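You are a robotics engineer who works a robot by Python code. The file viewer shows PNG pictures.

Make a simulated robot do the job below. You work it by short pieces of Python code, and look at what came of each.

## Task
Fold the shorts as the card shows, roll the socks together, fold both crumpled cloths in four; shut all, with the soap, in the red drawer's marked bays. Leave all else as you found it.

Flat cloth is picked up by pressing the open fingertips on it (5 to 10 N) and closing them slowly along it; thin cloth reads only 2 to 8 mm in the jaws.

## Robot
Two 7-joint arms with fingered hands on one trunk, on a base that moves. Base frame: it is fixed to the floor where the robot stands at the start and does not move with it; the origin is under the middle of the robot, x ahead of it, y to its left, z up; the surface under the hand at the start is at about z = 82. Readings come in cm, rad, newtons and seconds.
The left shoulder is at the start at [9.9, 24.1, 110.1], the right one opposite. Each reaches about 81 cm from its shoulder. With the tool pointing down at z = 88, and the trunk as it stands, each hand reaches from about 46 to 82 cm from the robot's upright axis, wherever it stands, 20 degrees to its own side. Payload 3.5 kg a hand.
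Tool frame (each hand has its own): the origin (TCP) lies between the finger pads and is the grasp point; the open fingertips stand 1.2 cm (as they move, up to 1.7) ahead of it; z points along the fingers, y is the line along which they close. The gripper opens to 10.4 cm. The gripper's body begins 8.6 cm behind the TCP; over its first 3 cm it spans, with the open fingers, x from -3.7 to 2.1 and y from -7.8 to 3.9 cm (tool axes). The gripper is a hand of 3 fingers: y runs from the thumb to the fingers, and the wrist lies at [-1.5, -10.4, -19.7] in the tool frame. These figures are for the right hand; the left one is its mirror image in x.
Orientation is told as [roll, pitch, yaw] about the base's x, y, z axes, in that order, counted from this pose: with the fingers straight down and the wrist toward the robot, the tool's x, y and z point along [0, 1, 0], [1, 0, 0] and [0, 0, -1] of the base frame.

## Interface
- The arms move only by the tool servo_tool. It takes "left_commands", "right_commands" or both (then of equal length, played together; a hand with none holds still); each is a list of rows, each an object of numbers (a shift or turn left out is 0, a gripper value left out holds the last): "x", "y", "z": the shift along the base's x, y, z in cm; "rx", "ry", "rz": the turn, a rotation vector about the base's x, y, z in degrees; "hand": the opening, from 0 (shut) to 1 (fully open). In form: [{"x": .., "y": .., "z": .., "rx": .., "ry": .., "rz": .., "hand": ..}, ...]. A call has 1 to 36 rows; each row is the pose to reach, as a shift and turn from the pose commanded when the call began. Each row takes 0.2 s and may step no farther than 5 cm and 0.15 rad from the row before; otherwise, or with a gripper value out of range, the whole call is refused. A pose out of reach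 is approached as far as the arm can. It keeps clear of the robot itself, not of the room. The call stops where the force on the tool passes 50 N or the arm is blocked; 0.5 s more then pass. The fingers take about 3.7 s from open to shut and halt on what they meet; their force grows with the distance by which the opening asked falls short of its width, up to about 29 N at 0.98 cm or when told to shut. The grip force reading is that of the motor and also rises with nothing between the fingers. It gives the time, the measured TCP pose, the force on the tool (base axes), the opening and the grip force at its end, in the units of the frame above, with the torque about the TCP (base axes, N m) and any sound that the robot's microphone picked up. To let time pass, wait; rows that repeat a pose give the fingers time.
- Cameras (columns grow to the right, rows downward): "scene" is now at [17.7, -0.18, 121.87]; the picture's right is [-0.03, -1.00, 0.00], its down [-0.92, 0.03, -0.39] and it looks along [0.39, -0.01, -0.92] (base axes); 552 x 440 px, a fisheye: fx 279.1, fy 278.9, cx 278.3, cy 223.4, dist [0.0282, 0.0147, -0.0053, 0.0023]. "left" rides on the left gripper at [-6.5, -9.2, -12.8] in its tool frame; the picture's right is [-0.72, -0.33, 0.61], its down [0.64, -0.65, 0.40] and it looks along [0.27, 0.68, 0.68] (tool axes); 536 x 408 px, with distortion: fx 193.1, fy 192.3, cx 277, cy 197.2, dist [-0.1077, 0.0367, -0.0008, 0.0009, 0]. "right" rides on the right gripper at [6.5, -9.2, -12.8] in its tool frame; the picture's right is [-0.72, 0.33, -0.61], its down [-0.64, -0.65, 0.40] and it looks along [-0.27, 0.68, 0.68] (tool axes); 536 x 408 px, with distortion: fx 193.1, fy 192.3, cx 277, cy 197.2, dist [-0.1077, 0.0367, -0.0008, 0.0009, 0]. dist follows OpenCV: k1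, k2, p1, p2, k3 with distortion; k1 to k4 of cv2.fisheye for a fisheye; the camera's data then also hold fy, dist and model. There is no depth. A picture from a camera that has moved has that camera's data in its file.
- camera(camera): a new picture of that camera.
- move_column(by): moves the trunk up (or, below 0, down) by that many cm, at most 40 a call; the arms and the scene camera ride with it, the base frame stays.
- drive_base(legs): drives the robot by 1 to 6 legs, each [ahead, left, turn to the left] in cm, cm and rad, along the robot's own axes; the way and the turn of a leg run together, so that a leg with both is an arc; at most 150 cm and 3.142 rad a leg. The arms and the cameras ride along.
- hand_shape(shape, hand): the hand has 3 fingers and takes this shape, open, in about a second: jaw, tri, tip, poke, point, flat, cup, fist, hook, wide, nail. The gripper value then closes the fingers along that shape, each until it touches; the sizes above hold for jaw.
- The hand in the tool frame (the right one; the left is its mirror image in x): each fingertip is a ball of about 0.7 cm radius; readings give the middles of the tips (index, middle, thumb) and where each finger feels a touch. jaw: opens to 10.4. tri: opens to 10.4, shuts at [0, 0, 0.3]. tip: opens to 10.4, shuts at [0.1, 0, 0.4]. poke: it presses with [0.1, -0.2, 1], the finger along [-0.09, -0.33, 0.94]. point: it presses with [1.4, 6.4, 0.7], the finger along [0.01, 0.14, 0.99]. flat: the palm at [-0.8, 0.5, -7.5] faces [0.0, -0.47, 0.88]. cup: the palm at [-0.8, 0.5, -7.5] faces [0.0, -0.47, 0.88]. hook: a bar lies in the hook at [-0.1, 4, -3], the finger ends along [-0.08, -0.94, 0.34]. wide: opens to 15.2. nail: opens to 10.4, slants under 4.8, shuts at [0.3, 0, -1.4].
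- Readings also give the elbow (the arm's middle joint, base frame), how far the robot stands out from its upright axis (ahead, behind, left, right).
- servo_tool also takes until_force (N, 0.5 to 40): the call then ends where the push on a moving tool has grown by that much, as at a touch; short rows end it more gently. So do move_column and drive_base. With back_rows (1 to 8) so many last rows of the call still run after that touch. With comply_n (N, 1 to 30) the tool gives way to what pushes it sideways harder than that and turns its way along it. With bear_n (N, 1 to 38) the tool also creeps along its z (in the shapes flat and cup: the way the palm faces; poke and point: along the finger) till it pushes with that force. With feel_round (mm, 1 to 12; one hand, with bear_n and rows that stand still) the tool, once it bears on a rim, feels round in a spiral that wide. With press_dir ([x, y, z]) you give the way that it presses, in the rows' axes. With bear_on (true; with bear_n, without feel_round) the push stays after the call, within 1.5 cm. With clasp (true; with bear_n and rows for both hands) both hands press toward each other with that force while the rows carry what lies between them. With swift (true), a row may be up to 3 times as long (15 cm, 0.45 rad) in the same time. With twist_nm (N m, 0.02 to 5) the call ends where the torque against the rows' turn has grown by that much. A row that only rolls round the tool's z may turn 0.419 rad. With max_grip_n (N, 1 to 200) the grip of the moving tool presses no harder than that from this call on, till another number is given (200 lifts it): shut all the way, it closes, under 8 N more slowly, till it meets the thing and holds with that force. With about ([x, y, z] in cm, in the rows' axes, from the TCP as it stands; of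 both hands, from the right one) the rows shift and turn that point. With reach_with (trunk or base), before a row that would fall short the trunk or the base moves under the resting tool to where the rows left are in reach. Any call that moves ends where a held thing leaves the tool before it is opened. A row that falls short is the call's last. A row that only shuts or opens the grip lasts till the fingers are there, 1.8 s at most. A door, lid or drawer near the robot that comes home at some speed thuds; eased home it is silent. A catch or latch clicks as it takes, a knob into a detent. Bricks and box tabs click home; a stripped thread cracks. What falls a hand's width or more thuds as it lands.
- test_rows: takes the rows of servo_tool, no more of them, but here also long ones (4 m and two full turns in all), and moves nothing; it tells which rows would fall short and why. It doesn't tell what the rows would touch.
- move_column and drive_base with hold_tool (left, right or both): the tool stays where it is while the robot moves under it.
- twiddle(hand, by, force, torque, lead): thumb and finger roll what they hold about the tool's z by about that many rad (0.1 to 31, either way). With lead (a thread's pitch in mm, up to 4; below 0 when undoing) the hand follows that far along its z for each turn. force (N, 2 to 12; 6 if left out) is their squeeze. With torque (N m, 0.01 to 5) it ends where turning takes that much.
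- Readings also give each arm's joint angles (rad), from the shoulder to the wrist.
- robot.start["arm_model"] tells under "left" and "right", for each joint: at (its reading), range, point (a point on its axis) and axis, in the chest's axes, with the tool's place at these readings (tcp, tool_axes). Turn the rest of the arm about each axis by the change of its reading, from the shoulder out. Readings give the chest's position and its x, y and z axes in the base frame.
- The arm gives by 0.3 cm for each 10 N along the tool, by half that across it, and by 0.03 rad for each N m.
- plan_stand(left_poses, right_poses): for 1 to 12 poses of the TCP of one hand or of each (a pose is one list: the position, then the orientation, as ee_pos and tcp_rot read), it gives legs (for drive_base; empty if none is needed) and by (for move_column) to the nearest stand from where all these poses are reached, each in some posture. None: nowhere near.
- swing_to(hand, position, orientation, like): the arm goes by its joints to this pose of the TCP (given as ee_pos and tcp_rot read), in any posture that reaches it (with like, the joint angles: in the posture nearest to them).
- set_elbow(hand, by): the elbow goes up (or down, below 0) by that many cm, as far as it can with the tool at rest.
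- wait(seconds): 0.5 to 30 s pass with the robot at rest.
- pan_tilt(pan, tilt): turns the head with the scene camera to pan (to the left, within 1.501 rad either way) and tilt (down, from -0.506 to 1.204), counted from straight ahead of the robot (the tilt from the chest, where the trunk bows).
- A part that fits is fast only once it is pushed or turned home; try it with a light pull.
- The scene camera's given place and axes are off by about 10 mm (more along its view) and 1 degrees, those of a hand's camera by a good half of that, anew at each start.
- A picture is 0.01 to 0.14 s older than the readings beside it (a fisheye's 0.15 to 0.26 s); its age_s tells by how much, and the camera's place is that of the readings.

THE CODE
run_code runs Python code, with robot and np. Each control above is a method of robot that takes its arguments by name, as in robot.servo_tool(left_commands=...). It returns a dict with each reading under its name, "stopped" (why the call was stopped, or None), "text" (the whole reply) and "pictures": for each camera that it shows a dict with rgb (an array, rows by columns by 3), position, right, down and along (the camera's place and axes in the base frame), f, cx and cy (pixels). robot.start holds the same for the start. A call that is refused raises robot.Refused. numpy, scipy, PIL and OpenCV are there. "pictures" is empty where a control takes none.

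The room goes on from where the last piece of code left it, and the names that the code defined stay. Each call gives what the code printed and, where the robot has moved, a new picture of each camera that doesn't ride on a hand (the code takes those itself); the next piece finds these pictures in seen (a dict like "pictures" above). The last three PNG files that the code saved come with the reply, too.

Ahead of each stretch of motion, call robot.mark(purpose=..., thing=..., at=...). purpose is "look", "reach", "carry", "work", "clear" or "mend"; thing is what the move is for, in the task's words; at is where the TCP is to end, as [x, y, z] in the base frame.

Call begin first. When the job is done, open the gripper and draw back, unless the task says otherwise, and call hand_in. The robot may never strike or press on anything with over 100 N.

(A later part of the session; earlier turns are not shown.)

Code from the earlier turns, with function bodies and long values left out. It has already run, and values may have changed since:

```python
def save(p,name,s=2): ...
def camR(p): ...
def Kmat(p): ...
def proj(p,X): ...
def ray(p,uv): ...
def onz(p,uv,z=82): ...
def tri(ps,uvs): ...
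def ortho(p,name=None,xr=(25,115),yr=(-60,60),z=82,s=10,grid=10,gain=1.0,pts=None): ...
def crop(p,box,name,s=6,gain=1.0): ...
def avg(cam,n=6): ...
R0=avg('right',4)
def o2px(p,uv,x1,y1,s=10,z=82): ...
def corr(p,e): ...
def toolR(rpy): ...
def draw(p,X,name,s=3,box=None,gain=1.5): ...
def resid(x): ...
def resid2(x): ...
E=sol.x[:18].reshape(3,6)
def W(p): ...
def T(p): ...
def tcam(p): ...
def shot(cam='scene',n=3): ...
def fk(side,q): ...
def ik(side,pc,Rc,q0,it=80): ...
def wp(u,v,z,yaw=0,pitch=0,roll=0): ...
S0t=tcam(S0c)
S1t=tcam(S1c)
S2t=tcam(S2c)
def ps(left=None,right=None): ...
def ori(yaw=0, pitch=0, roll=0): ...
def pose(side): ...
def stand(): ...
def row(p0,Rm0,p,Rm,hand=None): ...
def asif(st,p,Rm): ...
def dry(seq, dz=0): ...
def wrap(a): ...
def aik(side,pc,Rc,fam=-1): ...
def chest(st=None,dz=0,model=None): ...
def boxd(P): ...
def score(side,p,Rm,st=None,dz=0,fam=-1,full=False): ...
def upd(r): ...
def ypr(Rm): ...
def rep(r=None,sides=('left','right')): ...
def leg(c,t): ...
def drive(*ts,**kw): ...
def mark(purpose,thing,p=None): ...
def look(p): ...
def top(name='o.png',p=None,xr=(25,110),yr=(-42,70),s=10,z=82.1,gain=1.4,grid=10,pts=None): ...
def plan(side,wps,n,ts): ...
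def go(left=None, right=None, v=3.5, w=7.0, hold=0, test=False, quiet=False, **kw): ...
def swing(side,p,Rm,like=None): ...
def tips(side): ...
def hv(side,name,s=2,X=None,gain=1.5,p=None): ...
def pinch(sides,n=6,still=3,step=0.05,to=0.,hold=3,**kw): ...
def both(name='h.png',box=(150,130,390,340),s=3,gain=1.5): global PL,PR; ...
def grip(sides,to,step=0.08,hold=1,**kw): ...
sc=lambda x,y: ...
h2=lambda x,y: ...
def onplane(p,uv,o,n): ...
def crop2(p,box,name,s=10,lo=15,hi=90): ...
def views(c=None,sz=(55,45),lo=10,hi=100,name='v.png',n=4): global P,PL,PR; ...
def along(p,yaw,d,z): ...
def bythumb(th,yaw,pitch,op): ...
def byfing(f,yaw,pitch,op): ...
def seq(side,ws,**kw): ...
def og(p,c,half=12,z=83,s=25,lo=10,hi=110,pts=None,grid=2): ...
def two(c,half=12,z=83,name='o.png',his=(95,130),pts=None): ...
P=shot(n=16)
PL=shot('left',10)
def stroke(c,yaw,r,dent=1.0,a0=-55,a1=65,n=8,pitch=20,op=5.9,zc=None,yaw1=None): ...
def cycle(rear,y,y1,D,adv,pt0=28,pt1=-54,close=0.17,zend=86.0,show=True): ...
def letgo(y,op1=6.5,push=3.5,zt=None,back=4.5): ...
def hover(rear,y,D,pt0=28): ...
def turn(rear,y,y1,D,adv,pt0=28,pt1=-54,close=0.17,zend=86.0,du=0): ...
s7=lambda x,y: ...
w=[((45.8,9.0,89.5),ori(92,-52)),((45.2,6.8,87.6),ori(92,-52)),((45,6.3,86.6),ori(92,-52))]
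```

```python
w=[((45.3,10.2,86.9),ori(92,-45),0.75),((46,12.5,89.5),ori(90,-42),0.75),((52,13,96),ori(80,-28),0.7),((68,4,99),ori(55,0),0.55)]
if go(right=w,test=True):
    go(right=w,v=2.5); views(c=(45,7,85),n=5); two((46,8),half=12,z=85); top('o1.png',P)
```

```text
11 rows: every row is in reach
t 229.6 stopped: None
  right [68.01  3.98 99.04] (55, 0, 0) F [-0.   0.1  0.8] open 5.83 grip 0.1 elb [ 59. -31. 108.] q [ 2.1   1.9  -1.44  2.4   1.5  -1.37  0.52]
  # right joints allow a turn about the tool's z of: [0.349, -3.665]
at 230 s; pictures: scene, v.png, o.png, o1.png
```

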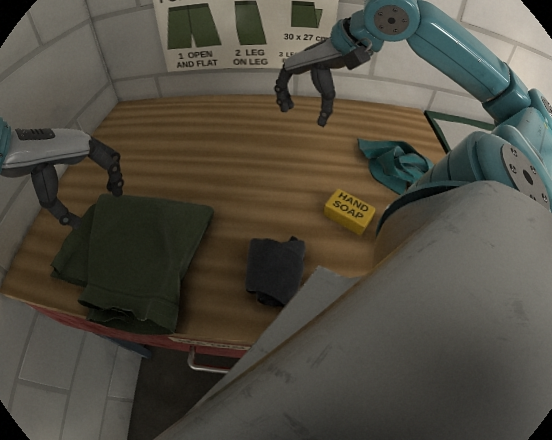

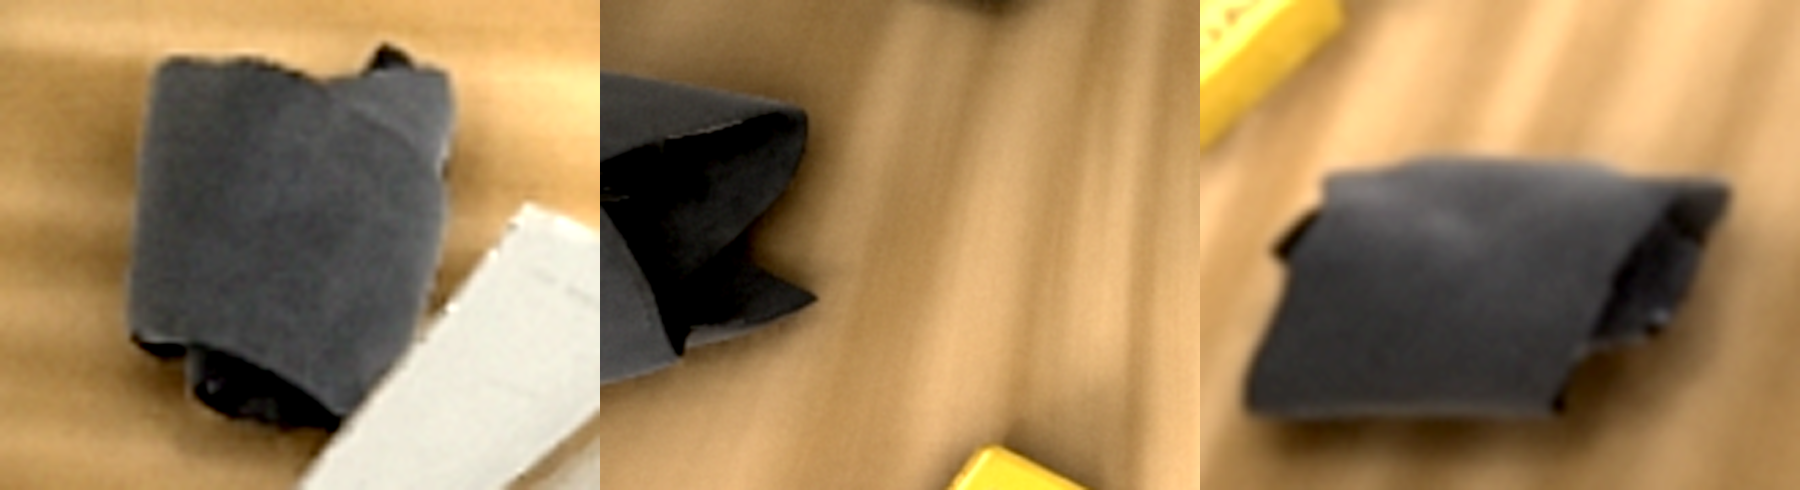

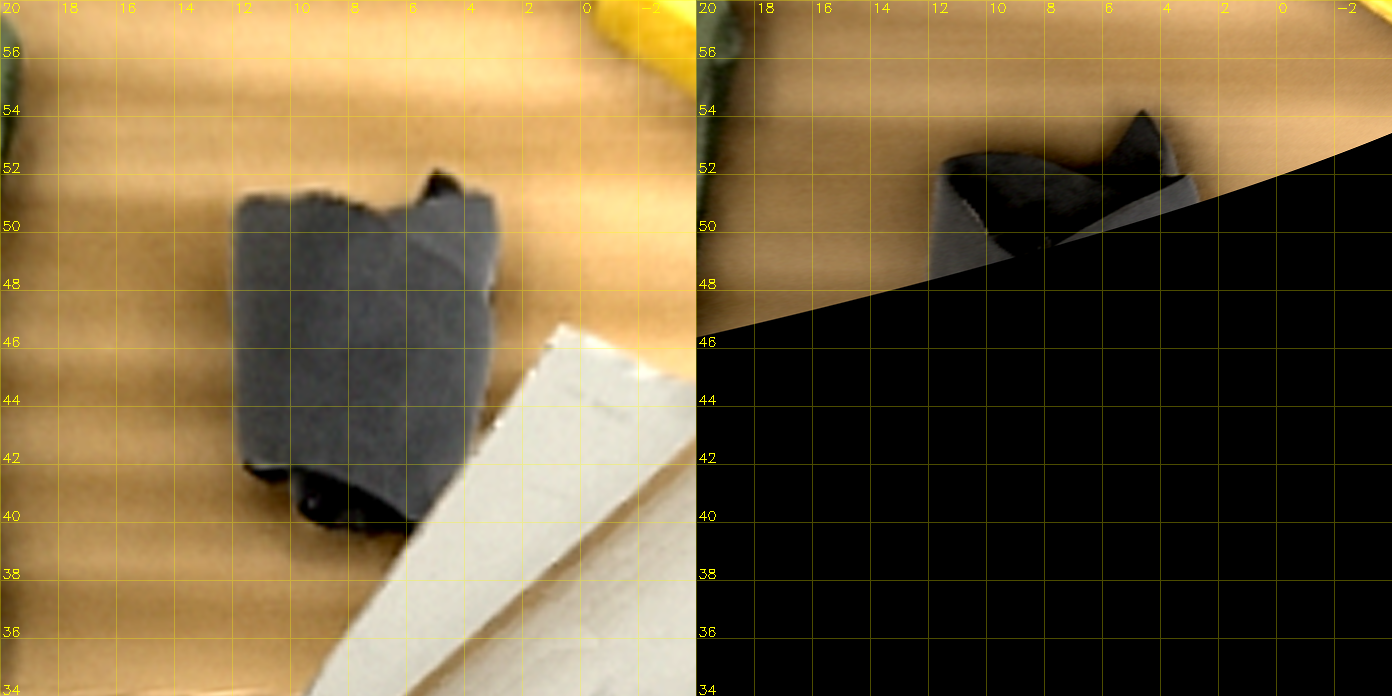

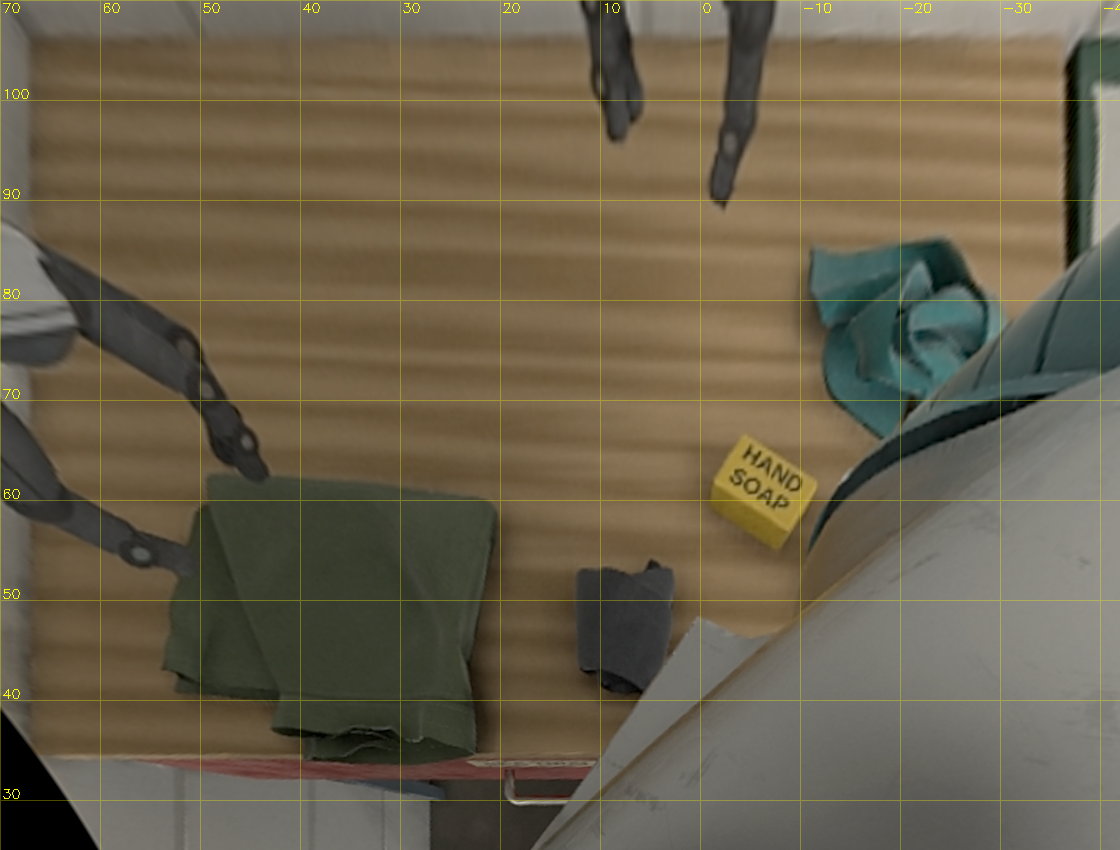

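```python
mark('reach','the white crumpled cloth',(52,-18,95))
r=drive((0,-13,0)); rep(r)
look((60,-15,82))
P=shot(n=6); PL=shot('left',4); PR=shot('right',4)
save(P,'s.png',2); draw(PL,np.zeros((0,3)),'l.png',s=2,gain=1.2); draw(PR,np.zeros((0,3)),'r.png',s=2,gain=1.2)
```

```text
stand [  1.  -12.5   0.2]
t 232.5 stopped: None
  left [ 46.68 -19.63  99.99] (-88, 0, 0) F [ 0.3 -0.5 -0.6] open 5.13 grip 0.0 elb [ 38.  17. 122.] q [ 2.22  0.28 -1.79  1.65  2.16 -0.83 -0.32]
  right [ 37.76 -53.64  99.04] (0, 0, 0) F [ 0.  -0.7  0.1] open 5.83 grip 0.0 elb [  4. -66. 108.] q [ 2.1   1.9  -1.43  2.4   1.5  -1.37  0.52]
at 234 s; pictures: scene, s.png, l.png, r.png
```

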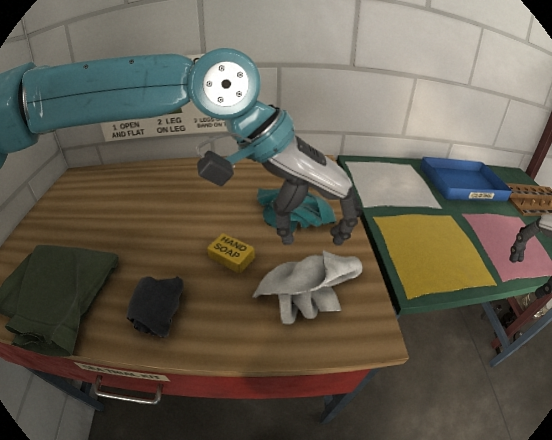

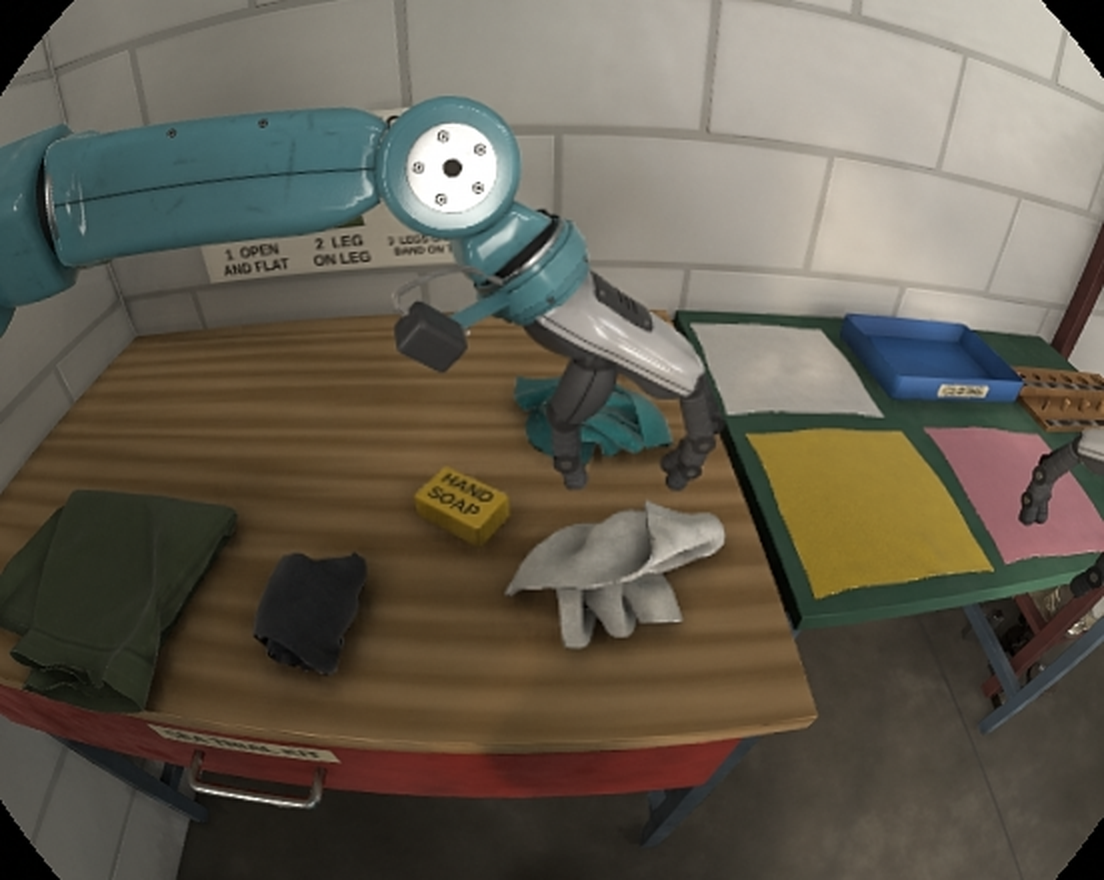

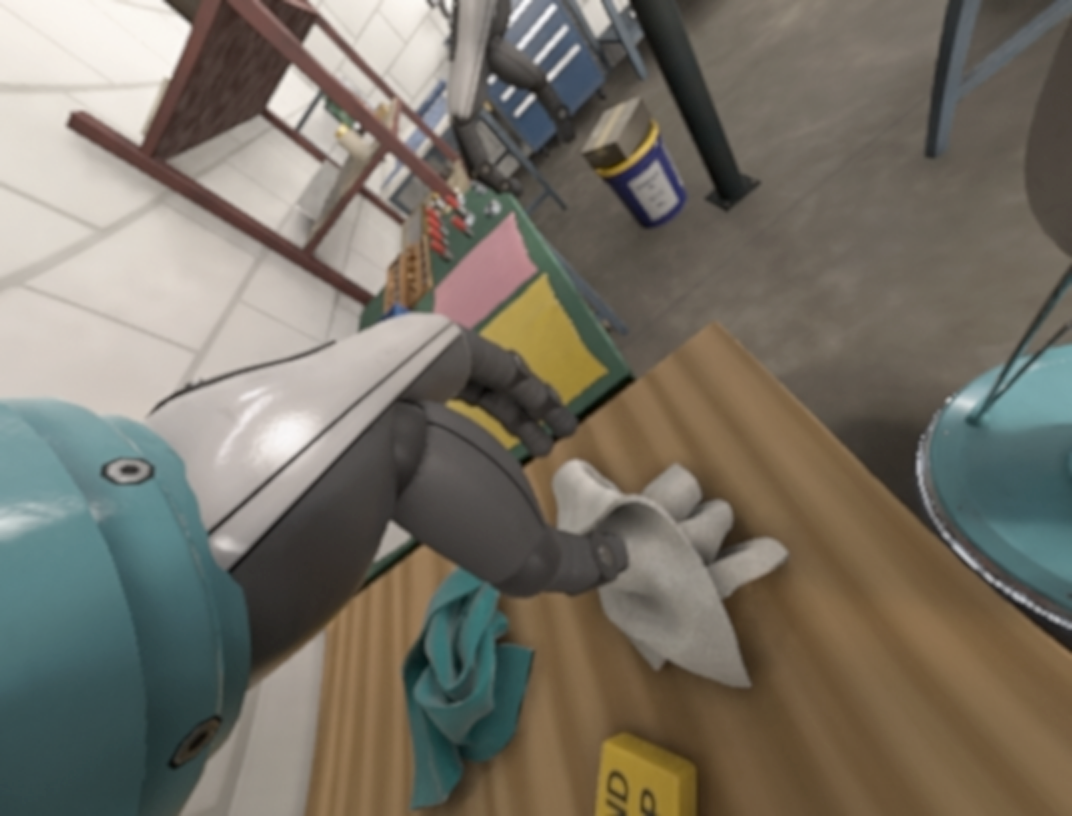

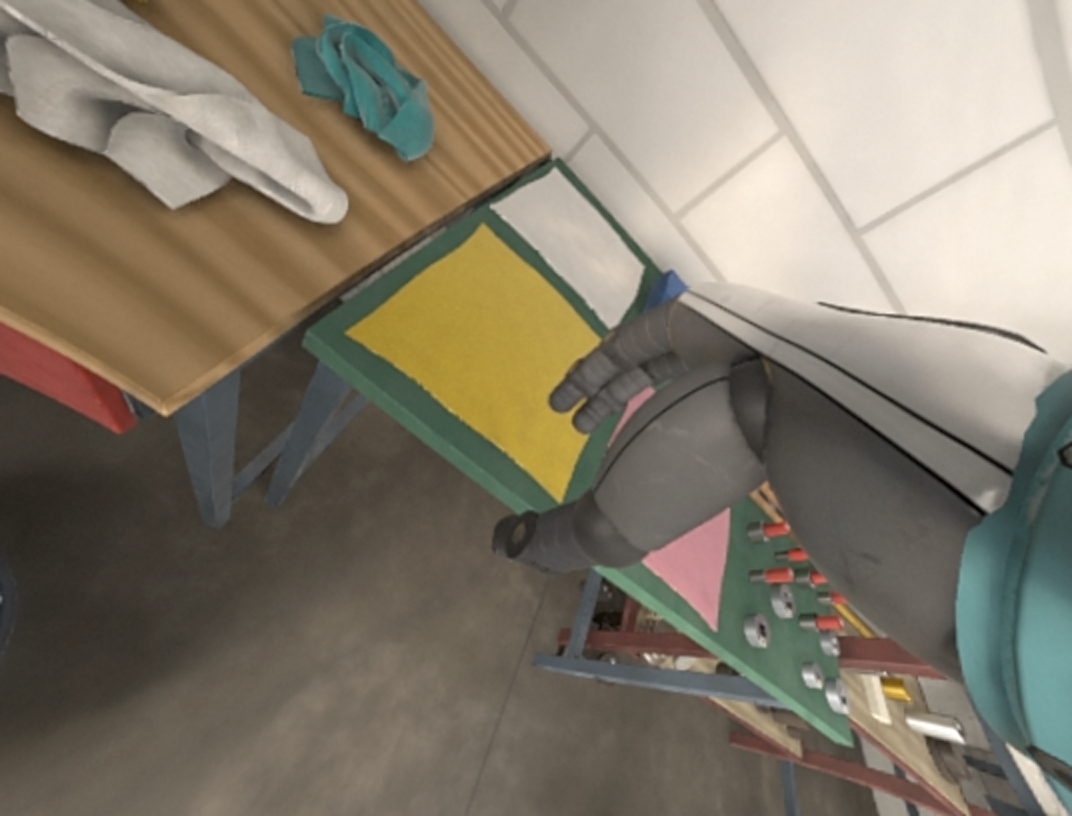

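```python
crop(P,(245,240,375,335),'c1.png',9); crop(PL,(265,220,405,355),'c2.png',7); crop(PR,(0,0,190,125),'c3.png',6)
print('leg behind',onz(PL,h2(932,156),0).round(0),'post',onz(PL,h2(733,190),0).round(0))
print('yellow',onz(P,np.array([(746,434),(903,431),(992,570),(816,598)])/2-.5,82).round(1))
```

```text
leg behind [[ -56. -102.    0.]] post [[ -21. -154.    0.]]
yellow [[ 72.3 -40.2  82. ]
 [ 72.7 -65.4  82. ]
 [ 47.5 -65.1  82. ]
 [ 47.  -40.5  82. ]]
at 234 s; pictures: c1.png, c2.png, c3.png
```

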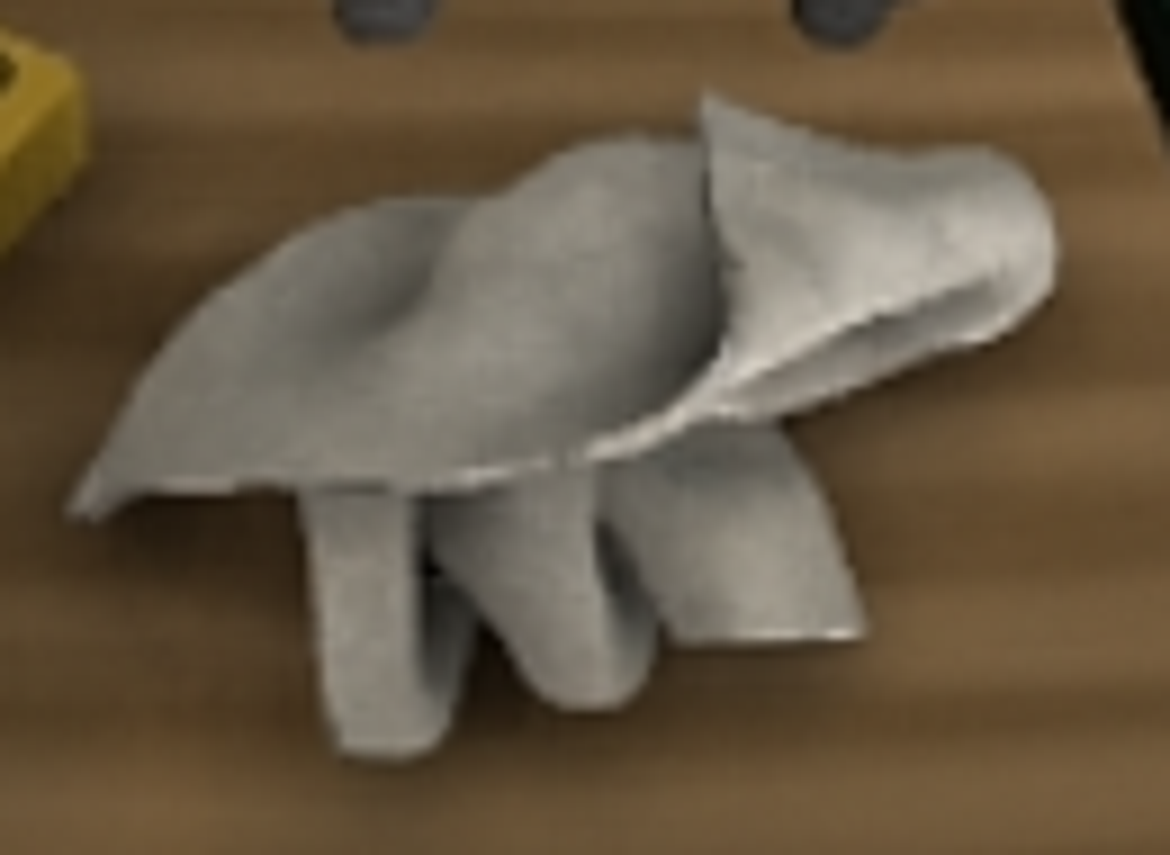

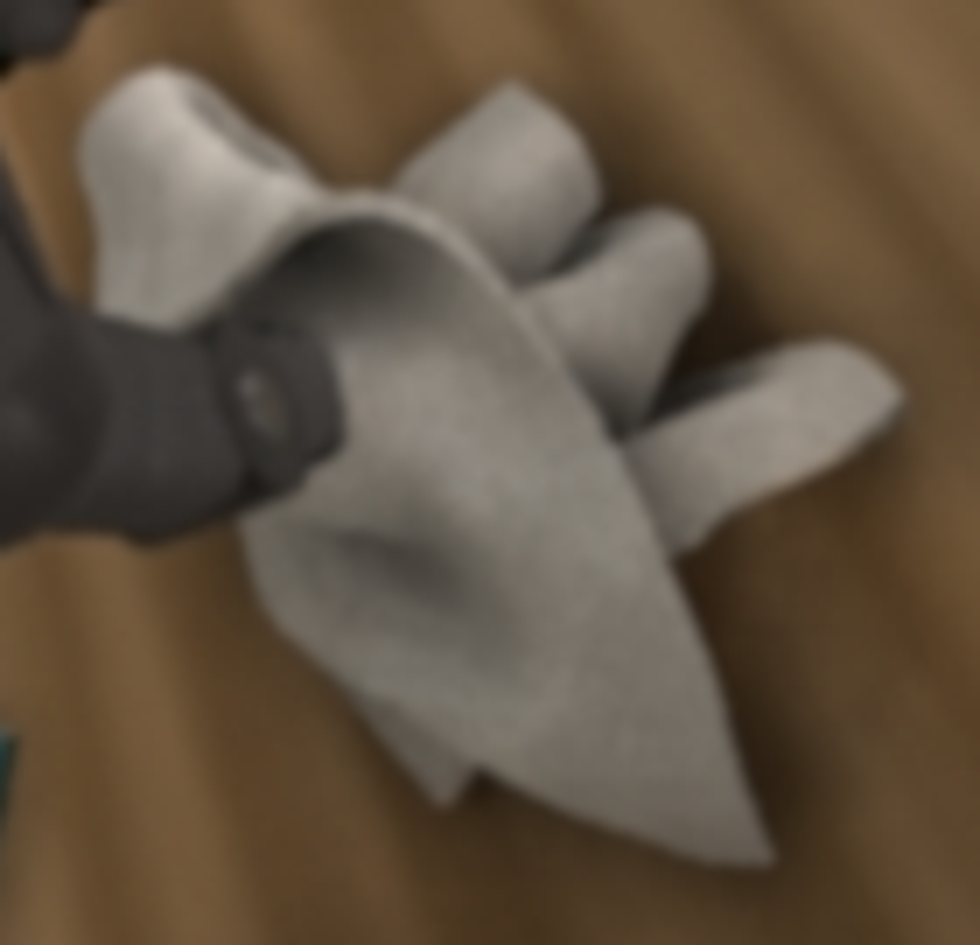

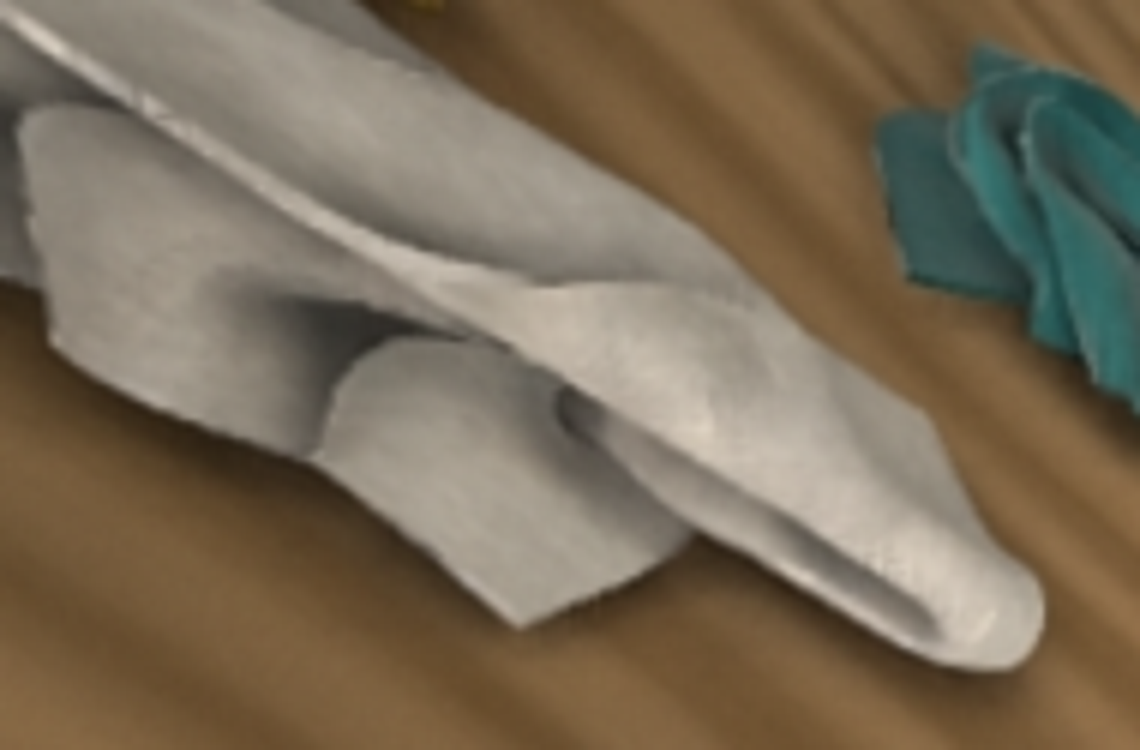

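```python
s9=lambda x,y:(x/9+245-.5,y/9+240-.5); l7=lambda x,y:(x/7+265-.5,y/7+220-.5); r6=lambda x,y:(x/6-.5,y/6-.5); t3=lambda x,y:(x/3-.5,y/3-.5)
R0t=tcam(corr(R0,E[2]))
print('c1',*tri([P,PL,S0t,R0t],[s9(70,516),l7(773,861),t3(1142,485),h2(421,589)]))
print('c2',*tri([P,S1t,S2t,R0t],[s9(707,93),t3(1349,1047),t3(698,800),h2(616,601)]))
print('c3',*tri([P,PL,PR],[s9(865,635),l7(513,80),r6(520,628)]))
print('c4',onz(PL,l7(445,806),82.3))
X2=tri([P,S1t,S2t,R0t],[s9(707,93),t3(1349,1047),t3(698,800),h2(616,601)])[0]
print(proj(PR,X2)*6)
# edge points: match scene edge pixels with the edge curve in the left picture
le=np.array([l7(*q) for q in [(773,861),(735,740),(700,620),(640,480),(590,400),(520,300),(450,225),(380,197),(320,205),(260,250),(200,310)]])
le=np.array([np.interp(np.linspace(0,10,200),np.arange(11),le[:,i]) for i in range(2)]).T
ed=[]
for q in [(70,516),(150,487),(300,487),(450,478),(580,458),(670,415),(725,350),(727,280)]:
    best=min((tri([P,PL],[s9(*q),b]) for b in le),key=lambda t:t[1][0]); ed.append(best[0]); print(q,best[0].round(1),round(best[1][0],2))
```

```text
c1 [ 49.11554574 -10.49534493  82.27258864] [0.18374340359271005, 0.1819150421512964, 0.04362196461276467, 0.028867596187177588]
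c2 [ 59.24692628 -24.96236398  83.61643307] [0.250743784259163, 0.293248204220267, 0.2173325765069068, 0.17814876938754087]
c3 [ 45.65435687 -26.51409404  82.27480301] [0.20243187519470426, 0.21328599763080575, 0.017802060203732102]
c4 [[ 54.93031424 -13.61203294  82.3       ]]
[[915.49081302 417.77928762]]
(70, 516) [ 49.1 -10.5  82.4] 0.18
(150, 487) [ 48.1 -12.   84.8] 0.02
(300, 487) [ 47.1 -14.9  86.2] 0.02
(450, 478) [ 46.8 -17.8  86.7] 0.02
(580, 458) [ 47.  -20.2  86.9] 0.01
(670, 415) [ 47.3 -21.8  87.8] 0.01
(725, 350) [ 48.  -22.9  88.8] 0.01
(727, 280) [ 48.7 -22.9  90. ] 0.01
at 234 s; pictures: none, as the robot has not moved
```

```python
Lw=[((49,-12,96),ori(-40),0.5),((48.6,-12.6,90),ori(-5),0.48)]
Rw=[((50,-40,98),ori(20,-5),0.5),((58,-26.3,92),ori(40,-15),0.45)]
if go(left=Lw,right=Rw,test=True):
    mark('reach','the white crumpled cloth',(48.6,-12.6,83.3)); go(left=Lw,right=Rw,hold=1)
    P=shot(); PL=hv('left','l.png',X=[[49.1,-10.5,82.3],X2],gain=1.2); PR=hv('right','r.png',X=[[49.1,-10.5,82.3],X2],gain=1.2)
```

```text
13 rows: every row is in reach
t 237.4 stopped: None
  left [ 48.61 -12.59  89.96] (-5, 0, 0) F [ 0.7 -0.2 -0.1] open 5.08 grip 0.1 elb [ 38.  14. 123.] q [ 2.29  0.18 -2.06  2.04  1.16 -1.15  1.91]
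  right [ 58.   -26.26  91.93] (40, -15, 0) F [ 1.  -0.3  0.9] open 4.69 grip 0.1 elb [ 37. -52. 112.] q [ 1.88  0.61 -1.58  1.57  1.54 -1.24  0.27]
  # left joints allow a turn about the tool's z of: [0.873, -1.396] | right joints allow a turn about the tool's z of: [2.443, -1.396]
at 237 s; pictures: scene, l.png, r.png
```

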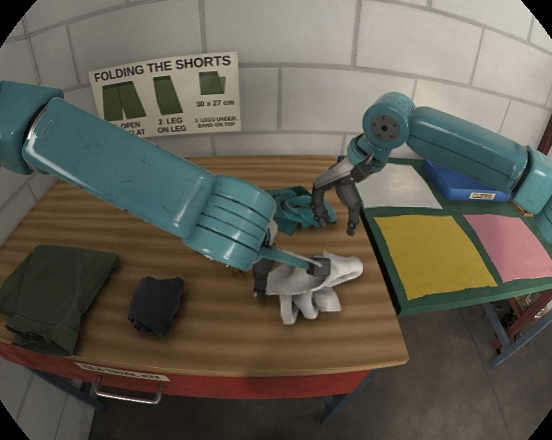

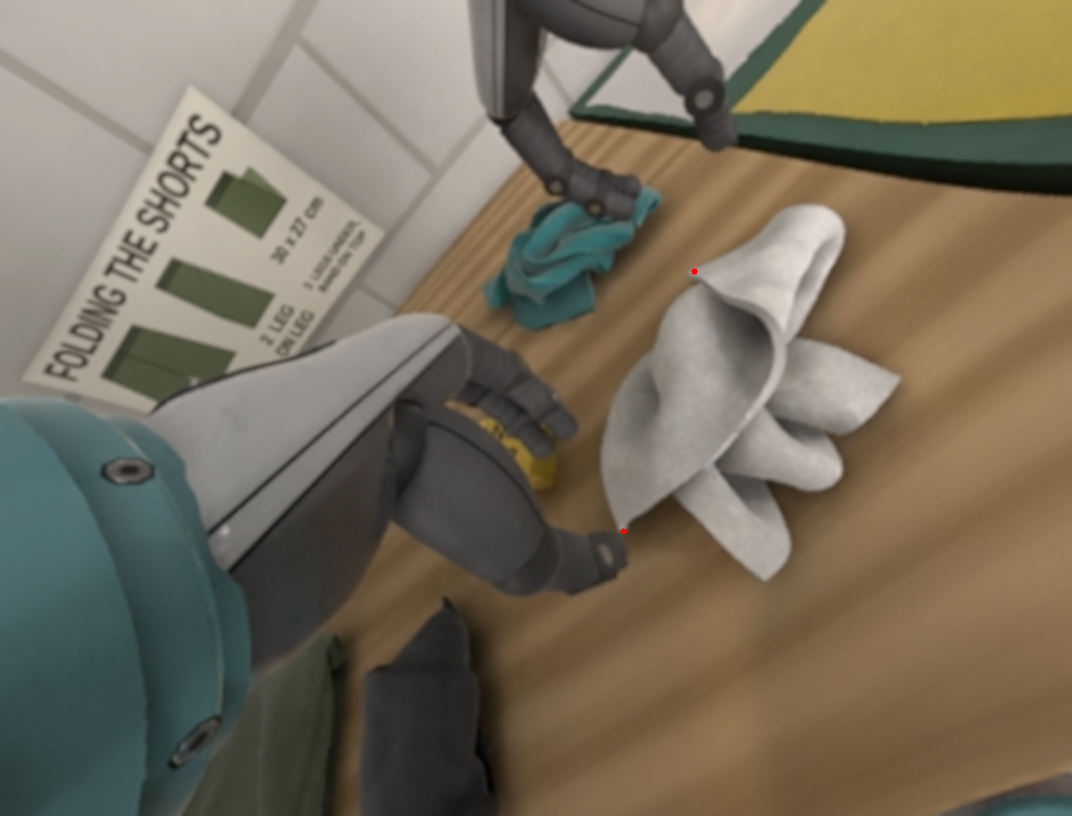

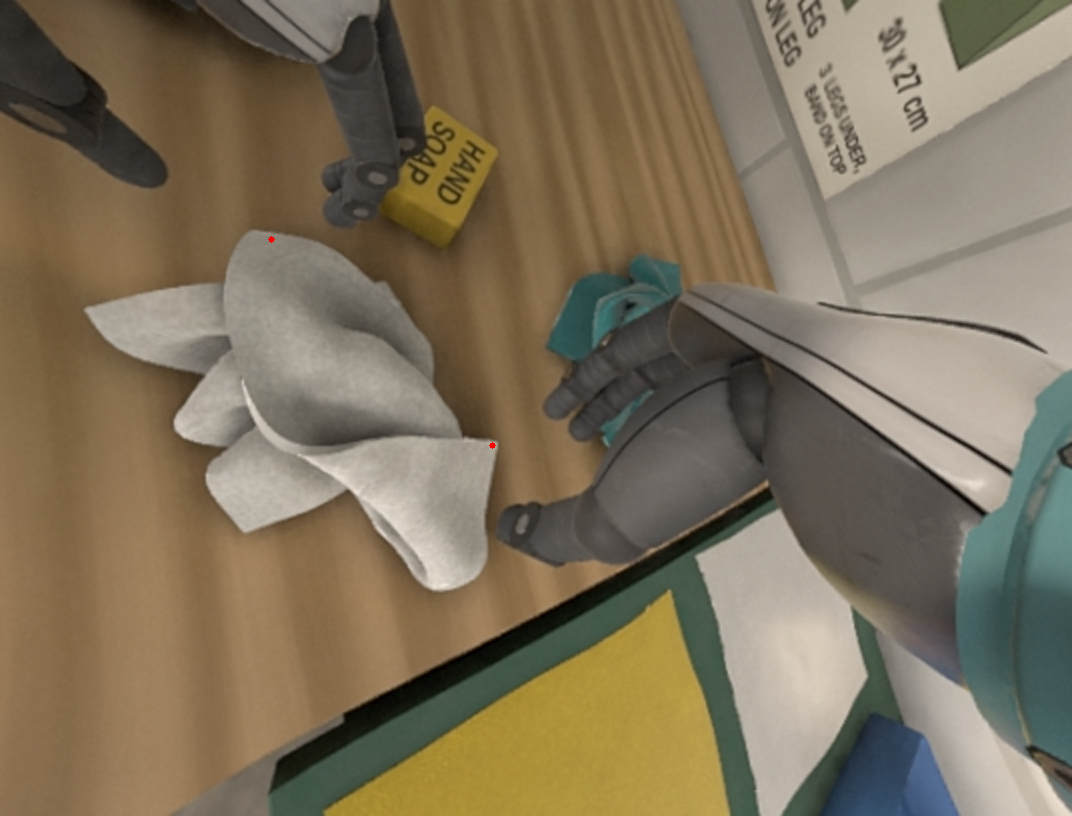

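```python
go(left=[((48.5,-12.7,86),),((48.5,-12.7,83.3),)],right=[((58.5,-25.8,87),ori(43,-14)),((58.2,-26.1,84.05),)],v=2.0)
print(tips('left').round(1),tips('right').round(1))
r=grip(('left','right'),0.0,step=0.06,hold=2,max_grip_n=12); rep(r)
both(gain=1.1)
```

```text
t 238.6 stopped: None
  left [ 48.55 -12.75  83.57] (-5, 0, 0) F [ 0.3 -1.8  4.8] open 5.04 grip 0.0 elb [ 40.  15. 116.] q [ 2.04  0.2  -2.03  2.02  0.92 -1.26  1.95]
  right [ 58.15 -26.16  84.12] (43, -14, 0) F [0.4 0.1 0.3] open 4.66 grip 0.1 elb [ 37. -52. 108.] q [ 1.74  0.62 -1.63  1.56  1.45 -1.09  0.22]
  # left joints allow a turn about the tool's z of: [1.047, -1.396] | right joints allow a turn about the tool's z of: [2.443, -1.222]
[[ 51.6 -13.6  83.2]
 [ 51.8 -11.9  83.2]
 [ 45.3 -12.5  83.2]] [[ 59.9 -23.7  83. ]
 [ 61.  -24.9  83. ]
 [ 55.8 -28.4  84.6]]
t 243.8 stopped: None
  left [ 48.63 -12.7   83.54] (-5, 0, 0) F [ 1.9 -0.6  6. ] open 0.68 grip 12.8 elb [ 40.  15. 116.] q [ 2.03  0.2  -2.03  2.02  0.92 -1.26  1.94]
  right [ 58.17 -26.14  84.12] (43, -14, 0) F [0.4 0.4 0.5] open 0.44 grip 11.9 elb [ 37. -52. 108.] q [ 1.74  0.61 -1.63  1.56  1.45 -1.09  0.22]
  # left_mean force: [1.84, -1.0, 5.84] | right_mean force: [0.58, 0.26, 0.42] | left joints allow a turn about the tool's z of: [1.047, -1.396] | right joints allow a turn about the tool's z of: [2.443, -1.222]
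at 244 s; pictures: scene, h.png
```

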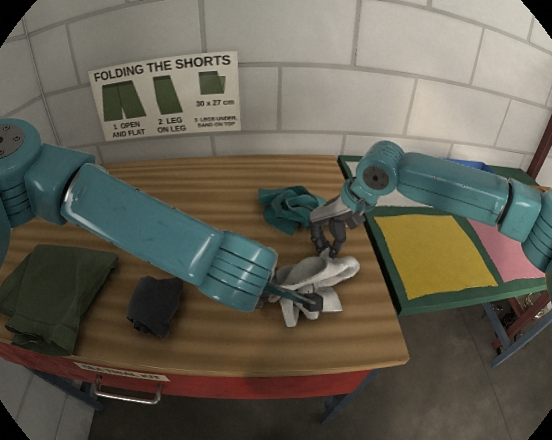

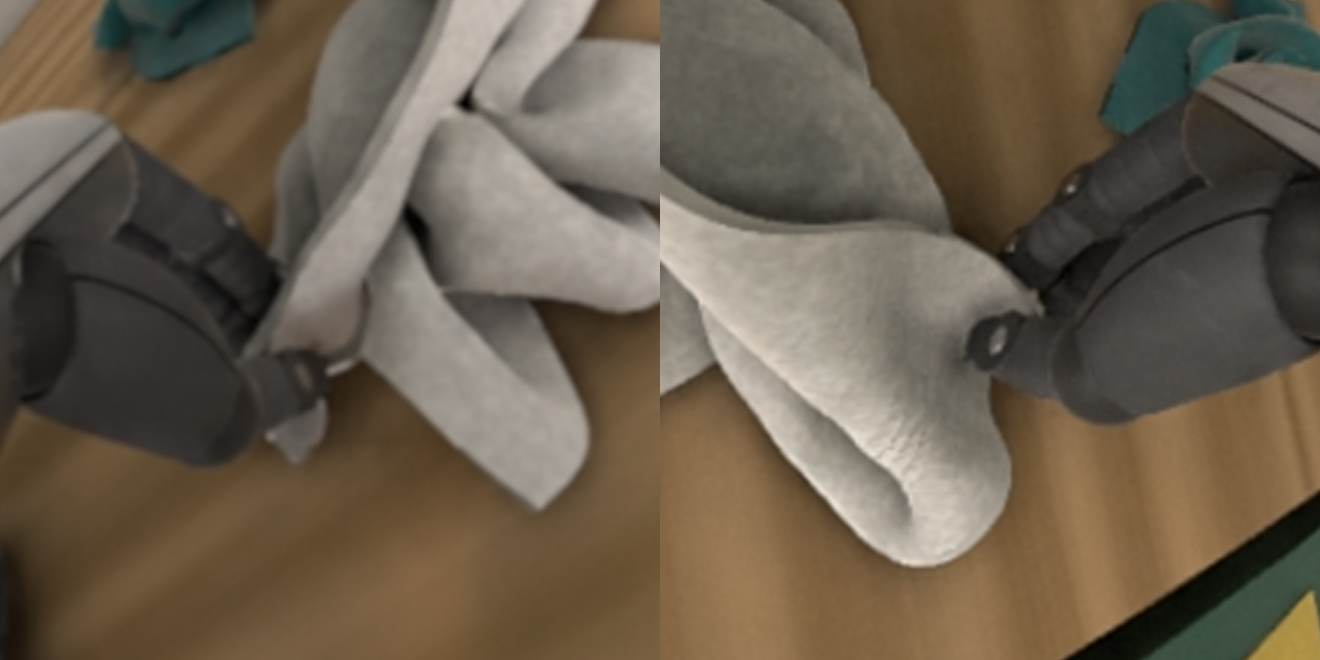

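```python
Lw=[((50,-10.5,94),ori(-8,8)),((54,-7.5,116),ori(-15,30))]; Rw=[((56.5,-27,94),ori(35,0)),((54,-28.5,116),ori(20,30))]
if go(left=Lw,right=Rw,test=True):
    mark('work','the white crumpled cloth',(54,-7.5,116)); go(left=Lw,right=Rw,v=3,hold=3)
    P=shot(n=1); save(P,'s.png',2); PL=hv('left','l.png',gain=1.1,p=shot('left',1)); PR=hv('right','r.png',gain=1.1,p=shot('right',1))
```

```text
10 rows: every row is in reach
t 247.0 stopped: None
  left [ 53.88  -7.51 115.81] (-15, 30, 0) F [ 1.   0.4 -1.9] open 0.66 grip 12.6 elb [ 30.  26. 128.] q [ 2.57  0.6  -1.74  2.11  1.09 -1.18  1.48]
  right [ 54.02 -28.51 116.01] (20, 30, 0) F [-1.3 -0.3 -0.4] open 0.04 grip 12.3 elb [ 27. -61. 118.] q [ 2.18  1.   -1.31  2.19  1.15 -1.18  0.99]
  # left_mean force: [1.17, 0.25, -1.75] | right_mean force: [-1.33, -0.36, -0.28] | left joints allow a turn about the tool's z of: [3.665, -2.443] | right joints allow a turn about the tool's z of: [2.793, -3.665]
at 250 s; pictures: scene, s.png, l.png, r.png
```

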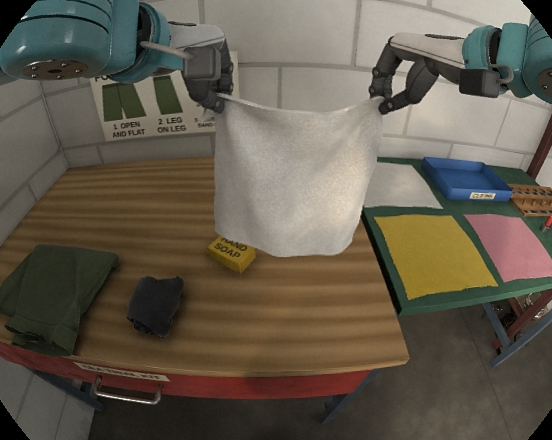

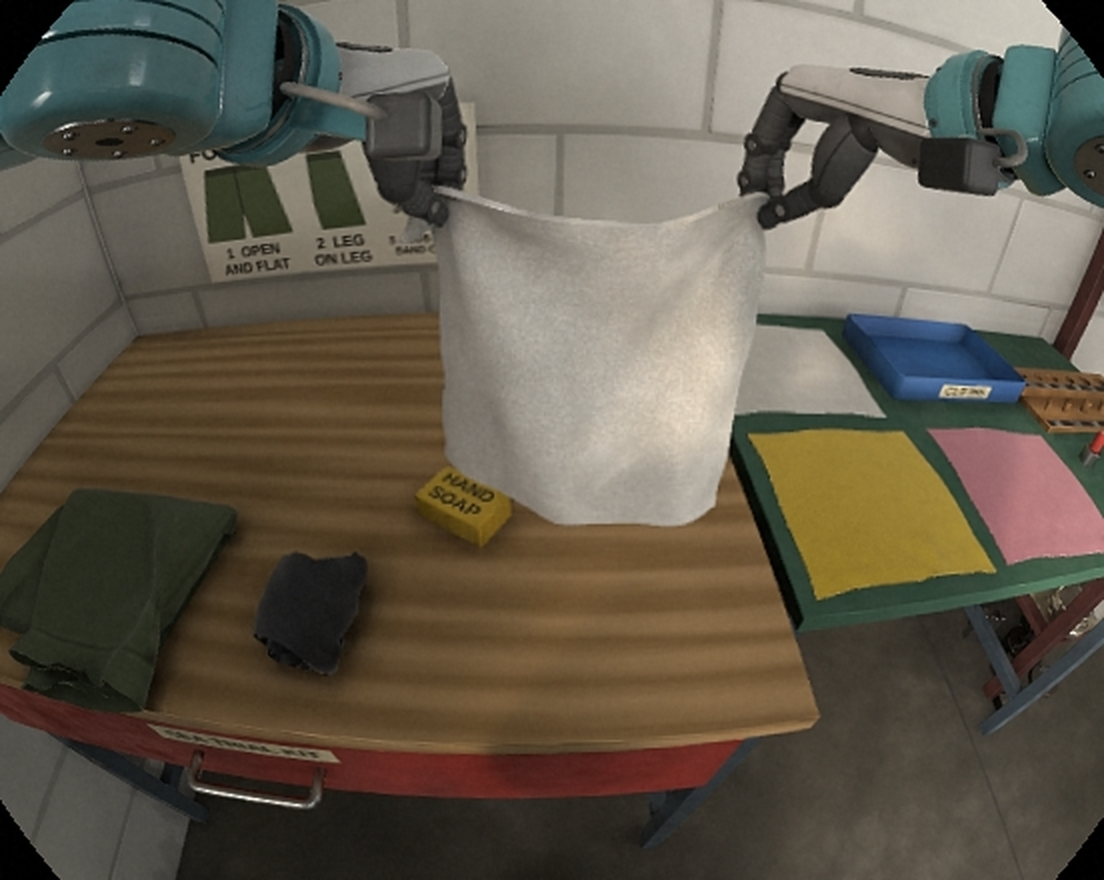

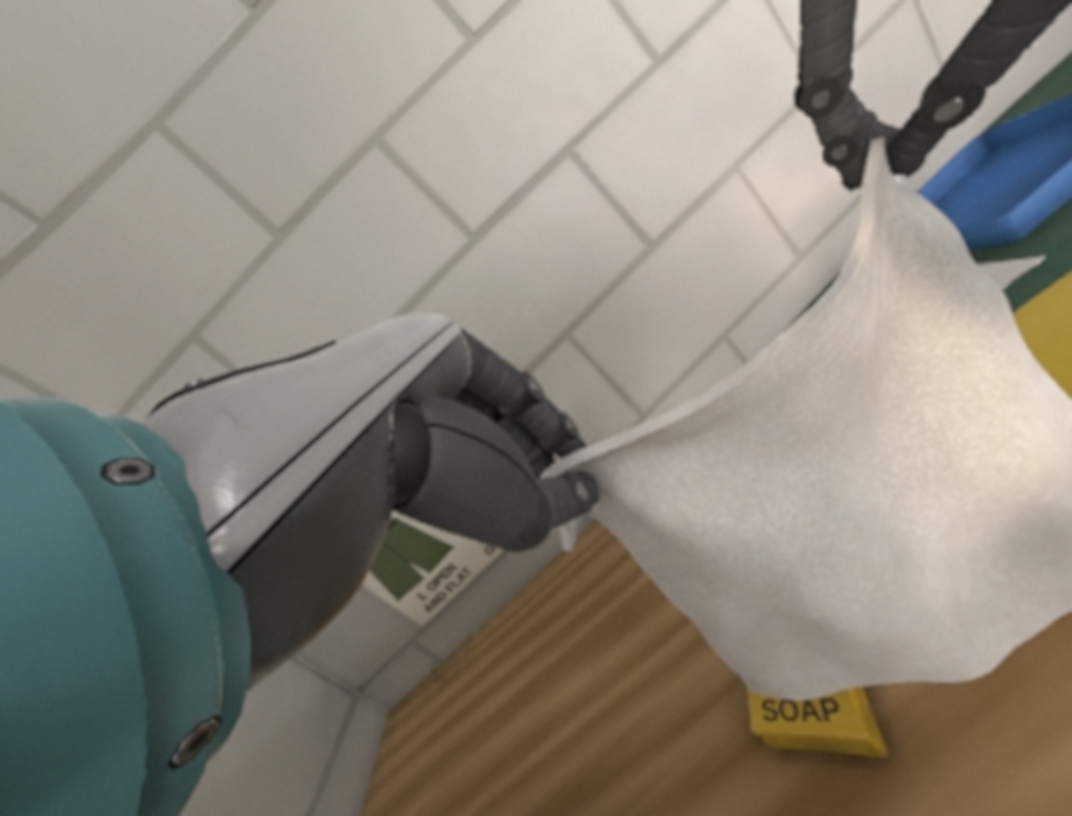

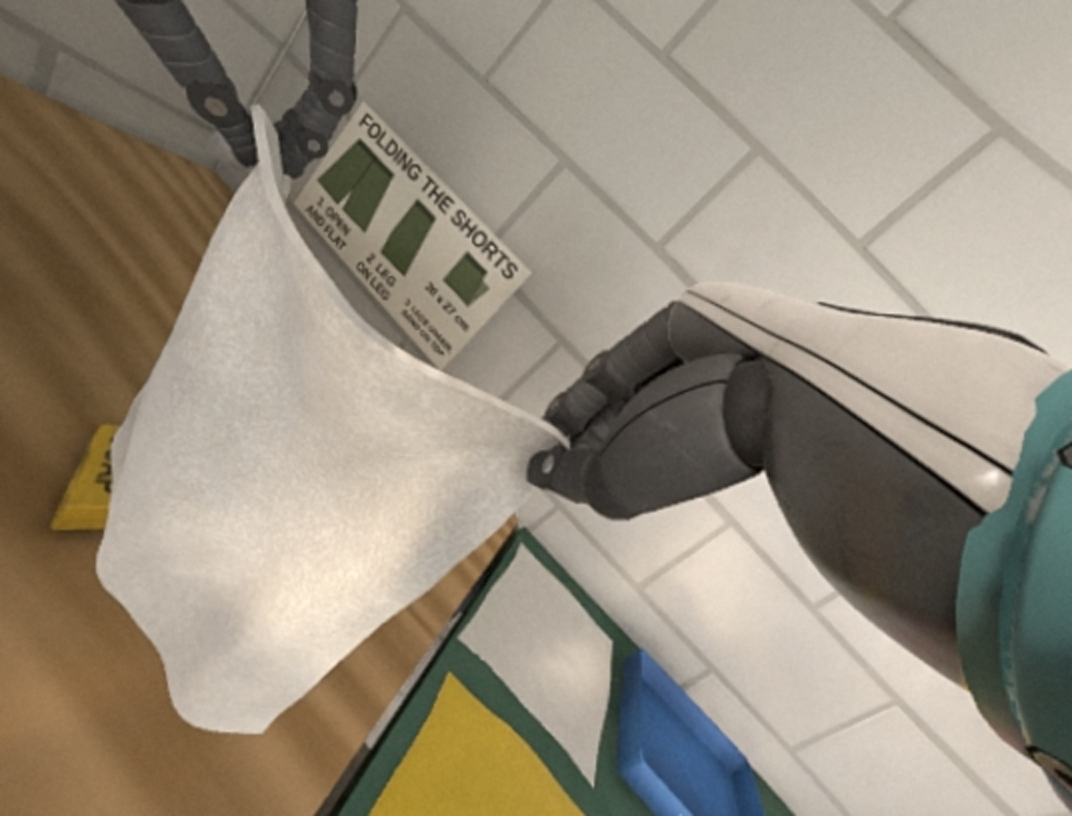

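```python
P=shot(n=2); PL=shot('left',2); PR=shot('right',2)
print('BL',*tri([P,PL],[h2(448,462),h2(752,688)])); print('BR',*tri([P,PR],[h2(716,508),h2(264,732)]))
print(onplane(P,np.array([(448,462),(555,522),(690,524),(716,508),(620,222),(440,188),(762,193),(408,232),(440,330),(750,330)])/2-.5,(54,0,0),np.array([1.,0,0])).round(1))
print(tips('left').round(1),tips('right').round(1))
crop(P,(180,80,240,135),'c1.png',12,gain=1.3); crop(PR,(250,180,320,260),'c2.png',10)
```

```text
BL [59.31016394 -4.276897   89.70559828] [0.5821045926484744, 0.5821045926484704]
BR [ 53.67027627 -29.60243464  88.76466513] [0.3454341500083598, 0.3454341500083714]
[[ 54.   -6.   94.5]
 [ 54.  -15.   86.8]
 [ 54.  -28.   86. ]
 [ 54.  -30.1  88.1]
 [ 54.  -18.9 114.6]
 [ 54.   -7.8 117. ]
 [ 54.  -28.  117.1]
 [ 54.   -5.5 114.2]
 [ 54.   -6.8 106.9]
 [ 54.  -29.1 106.9]]
[[ 54.7  -8.4 116. ]
 [ 55.   -6.7 116.1]
 [ 53.6  -7.5 115.5]] [[ 54.8 -27.6 116.1]
 [ 54.7 -29.4 116. ]
 [ 53.9 -28.6 115.6]]
at 251 s; pictures: c1.png, c2.png
```

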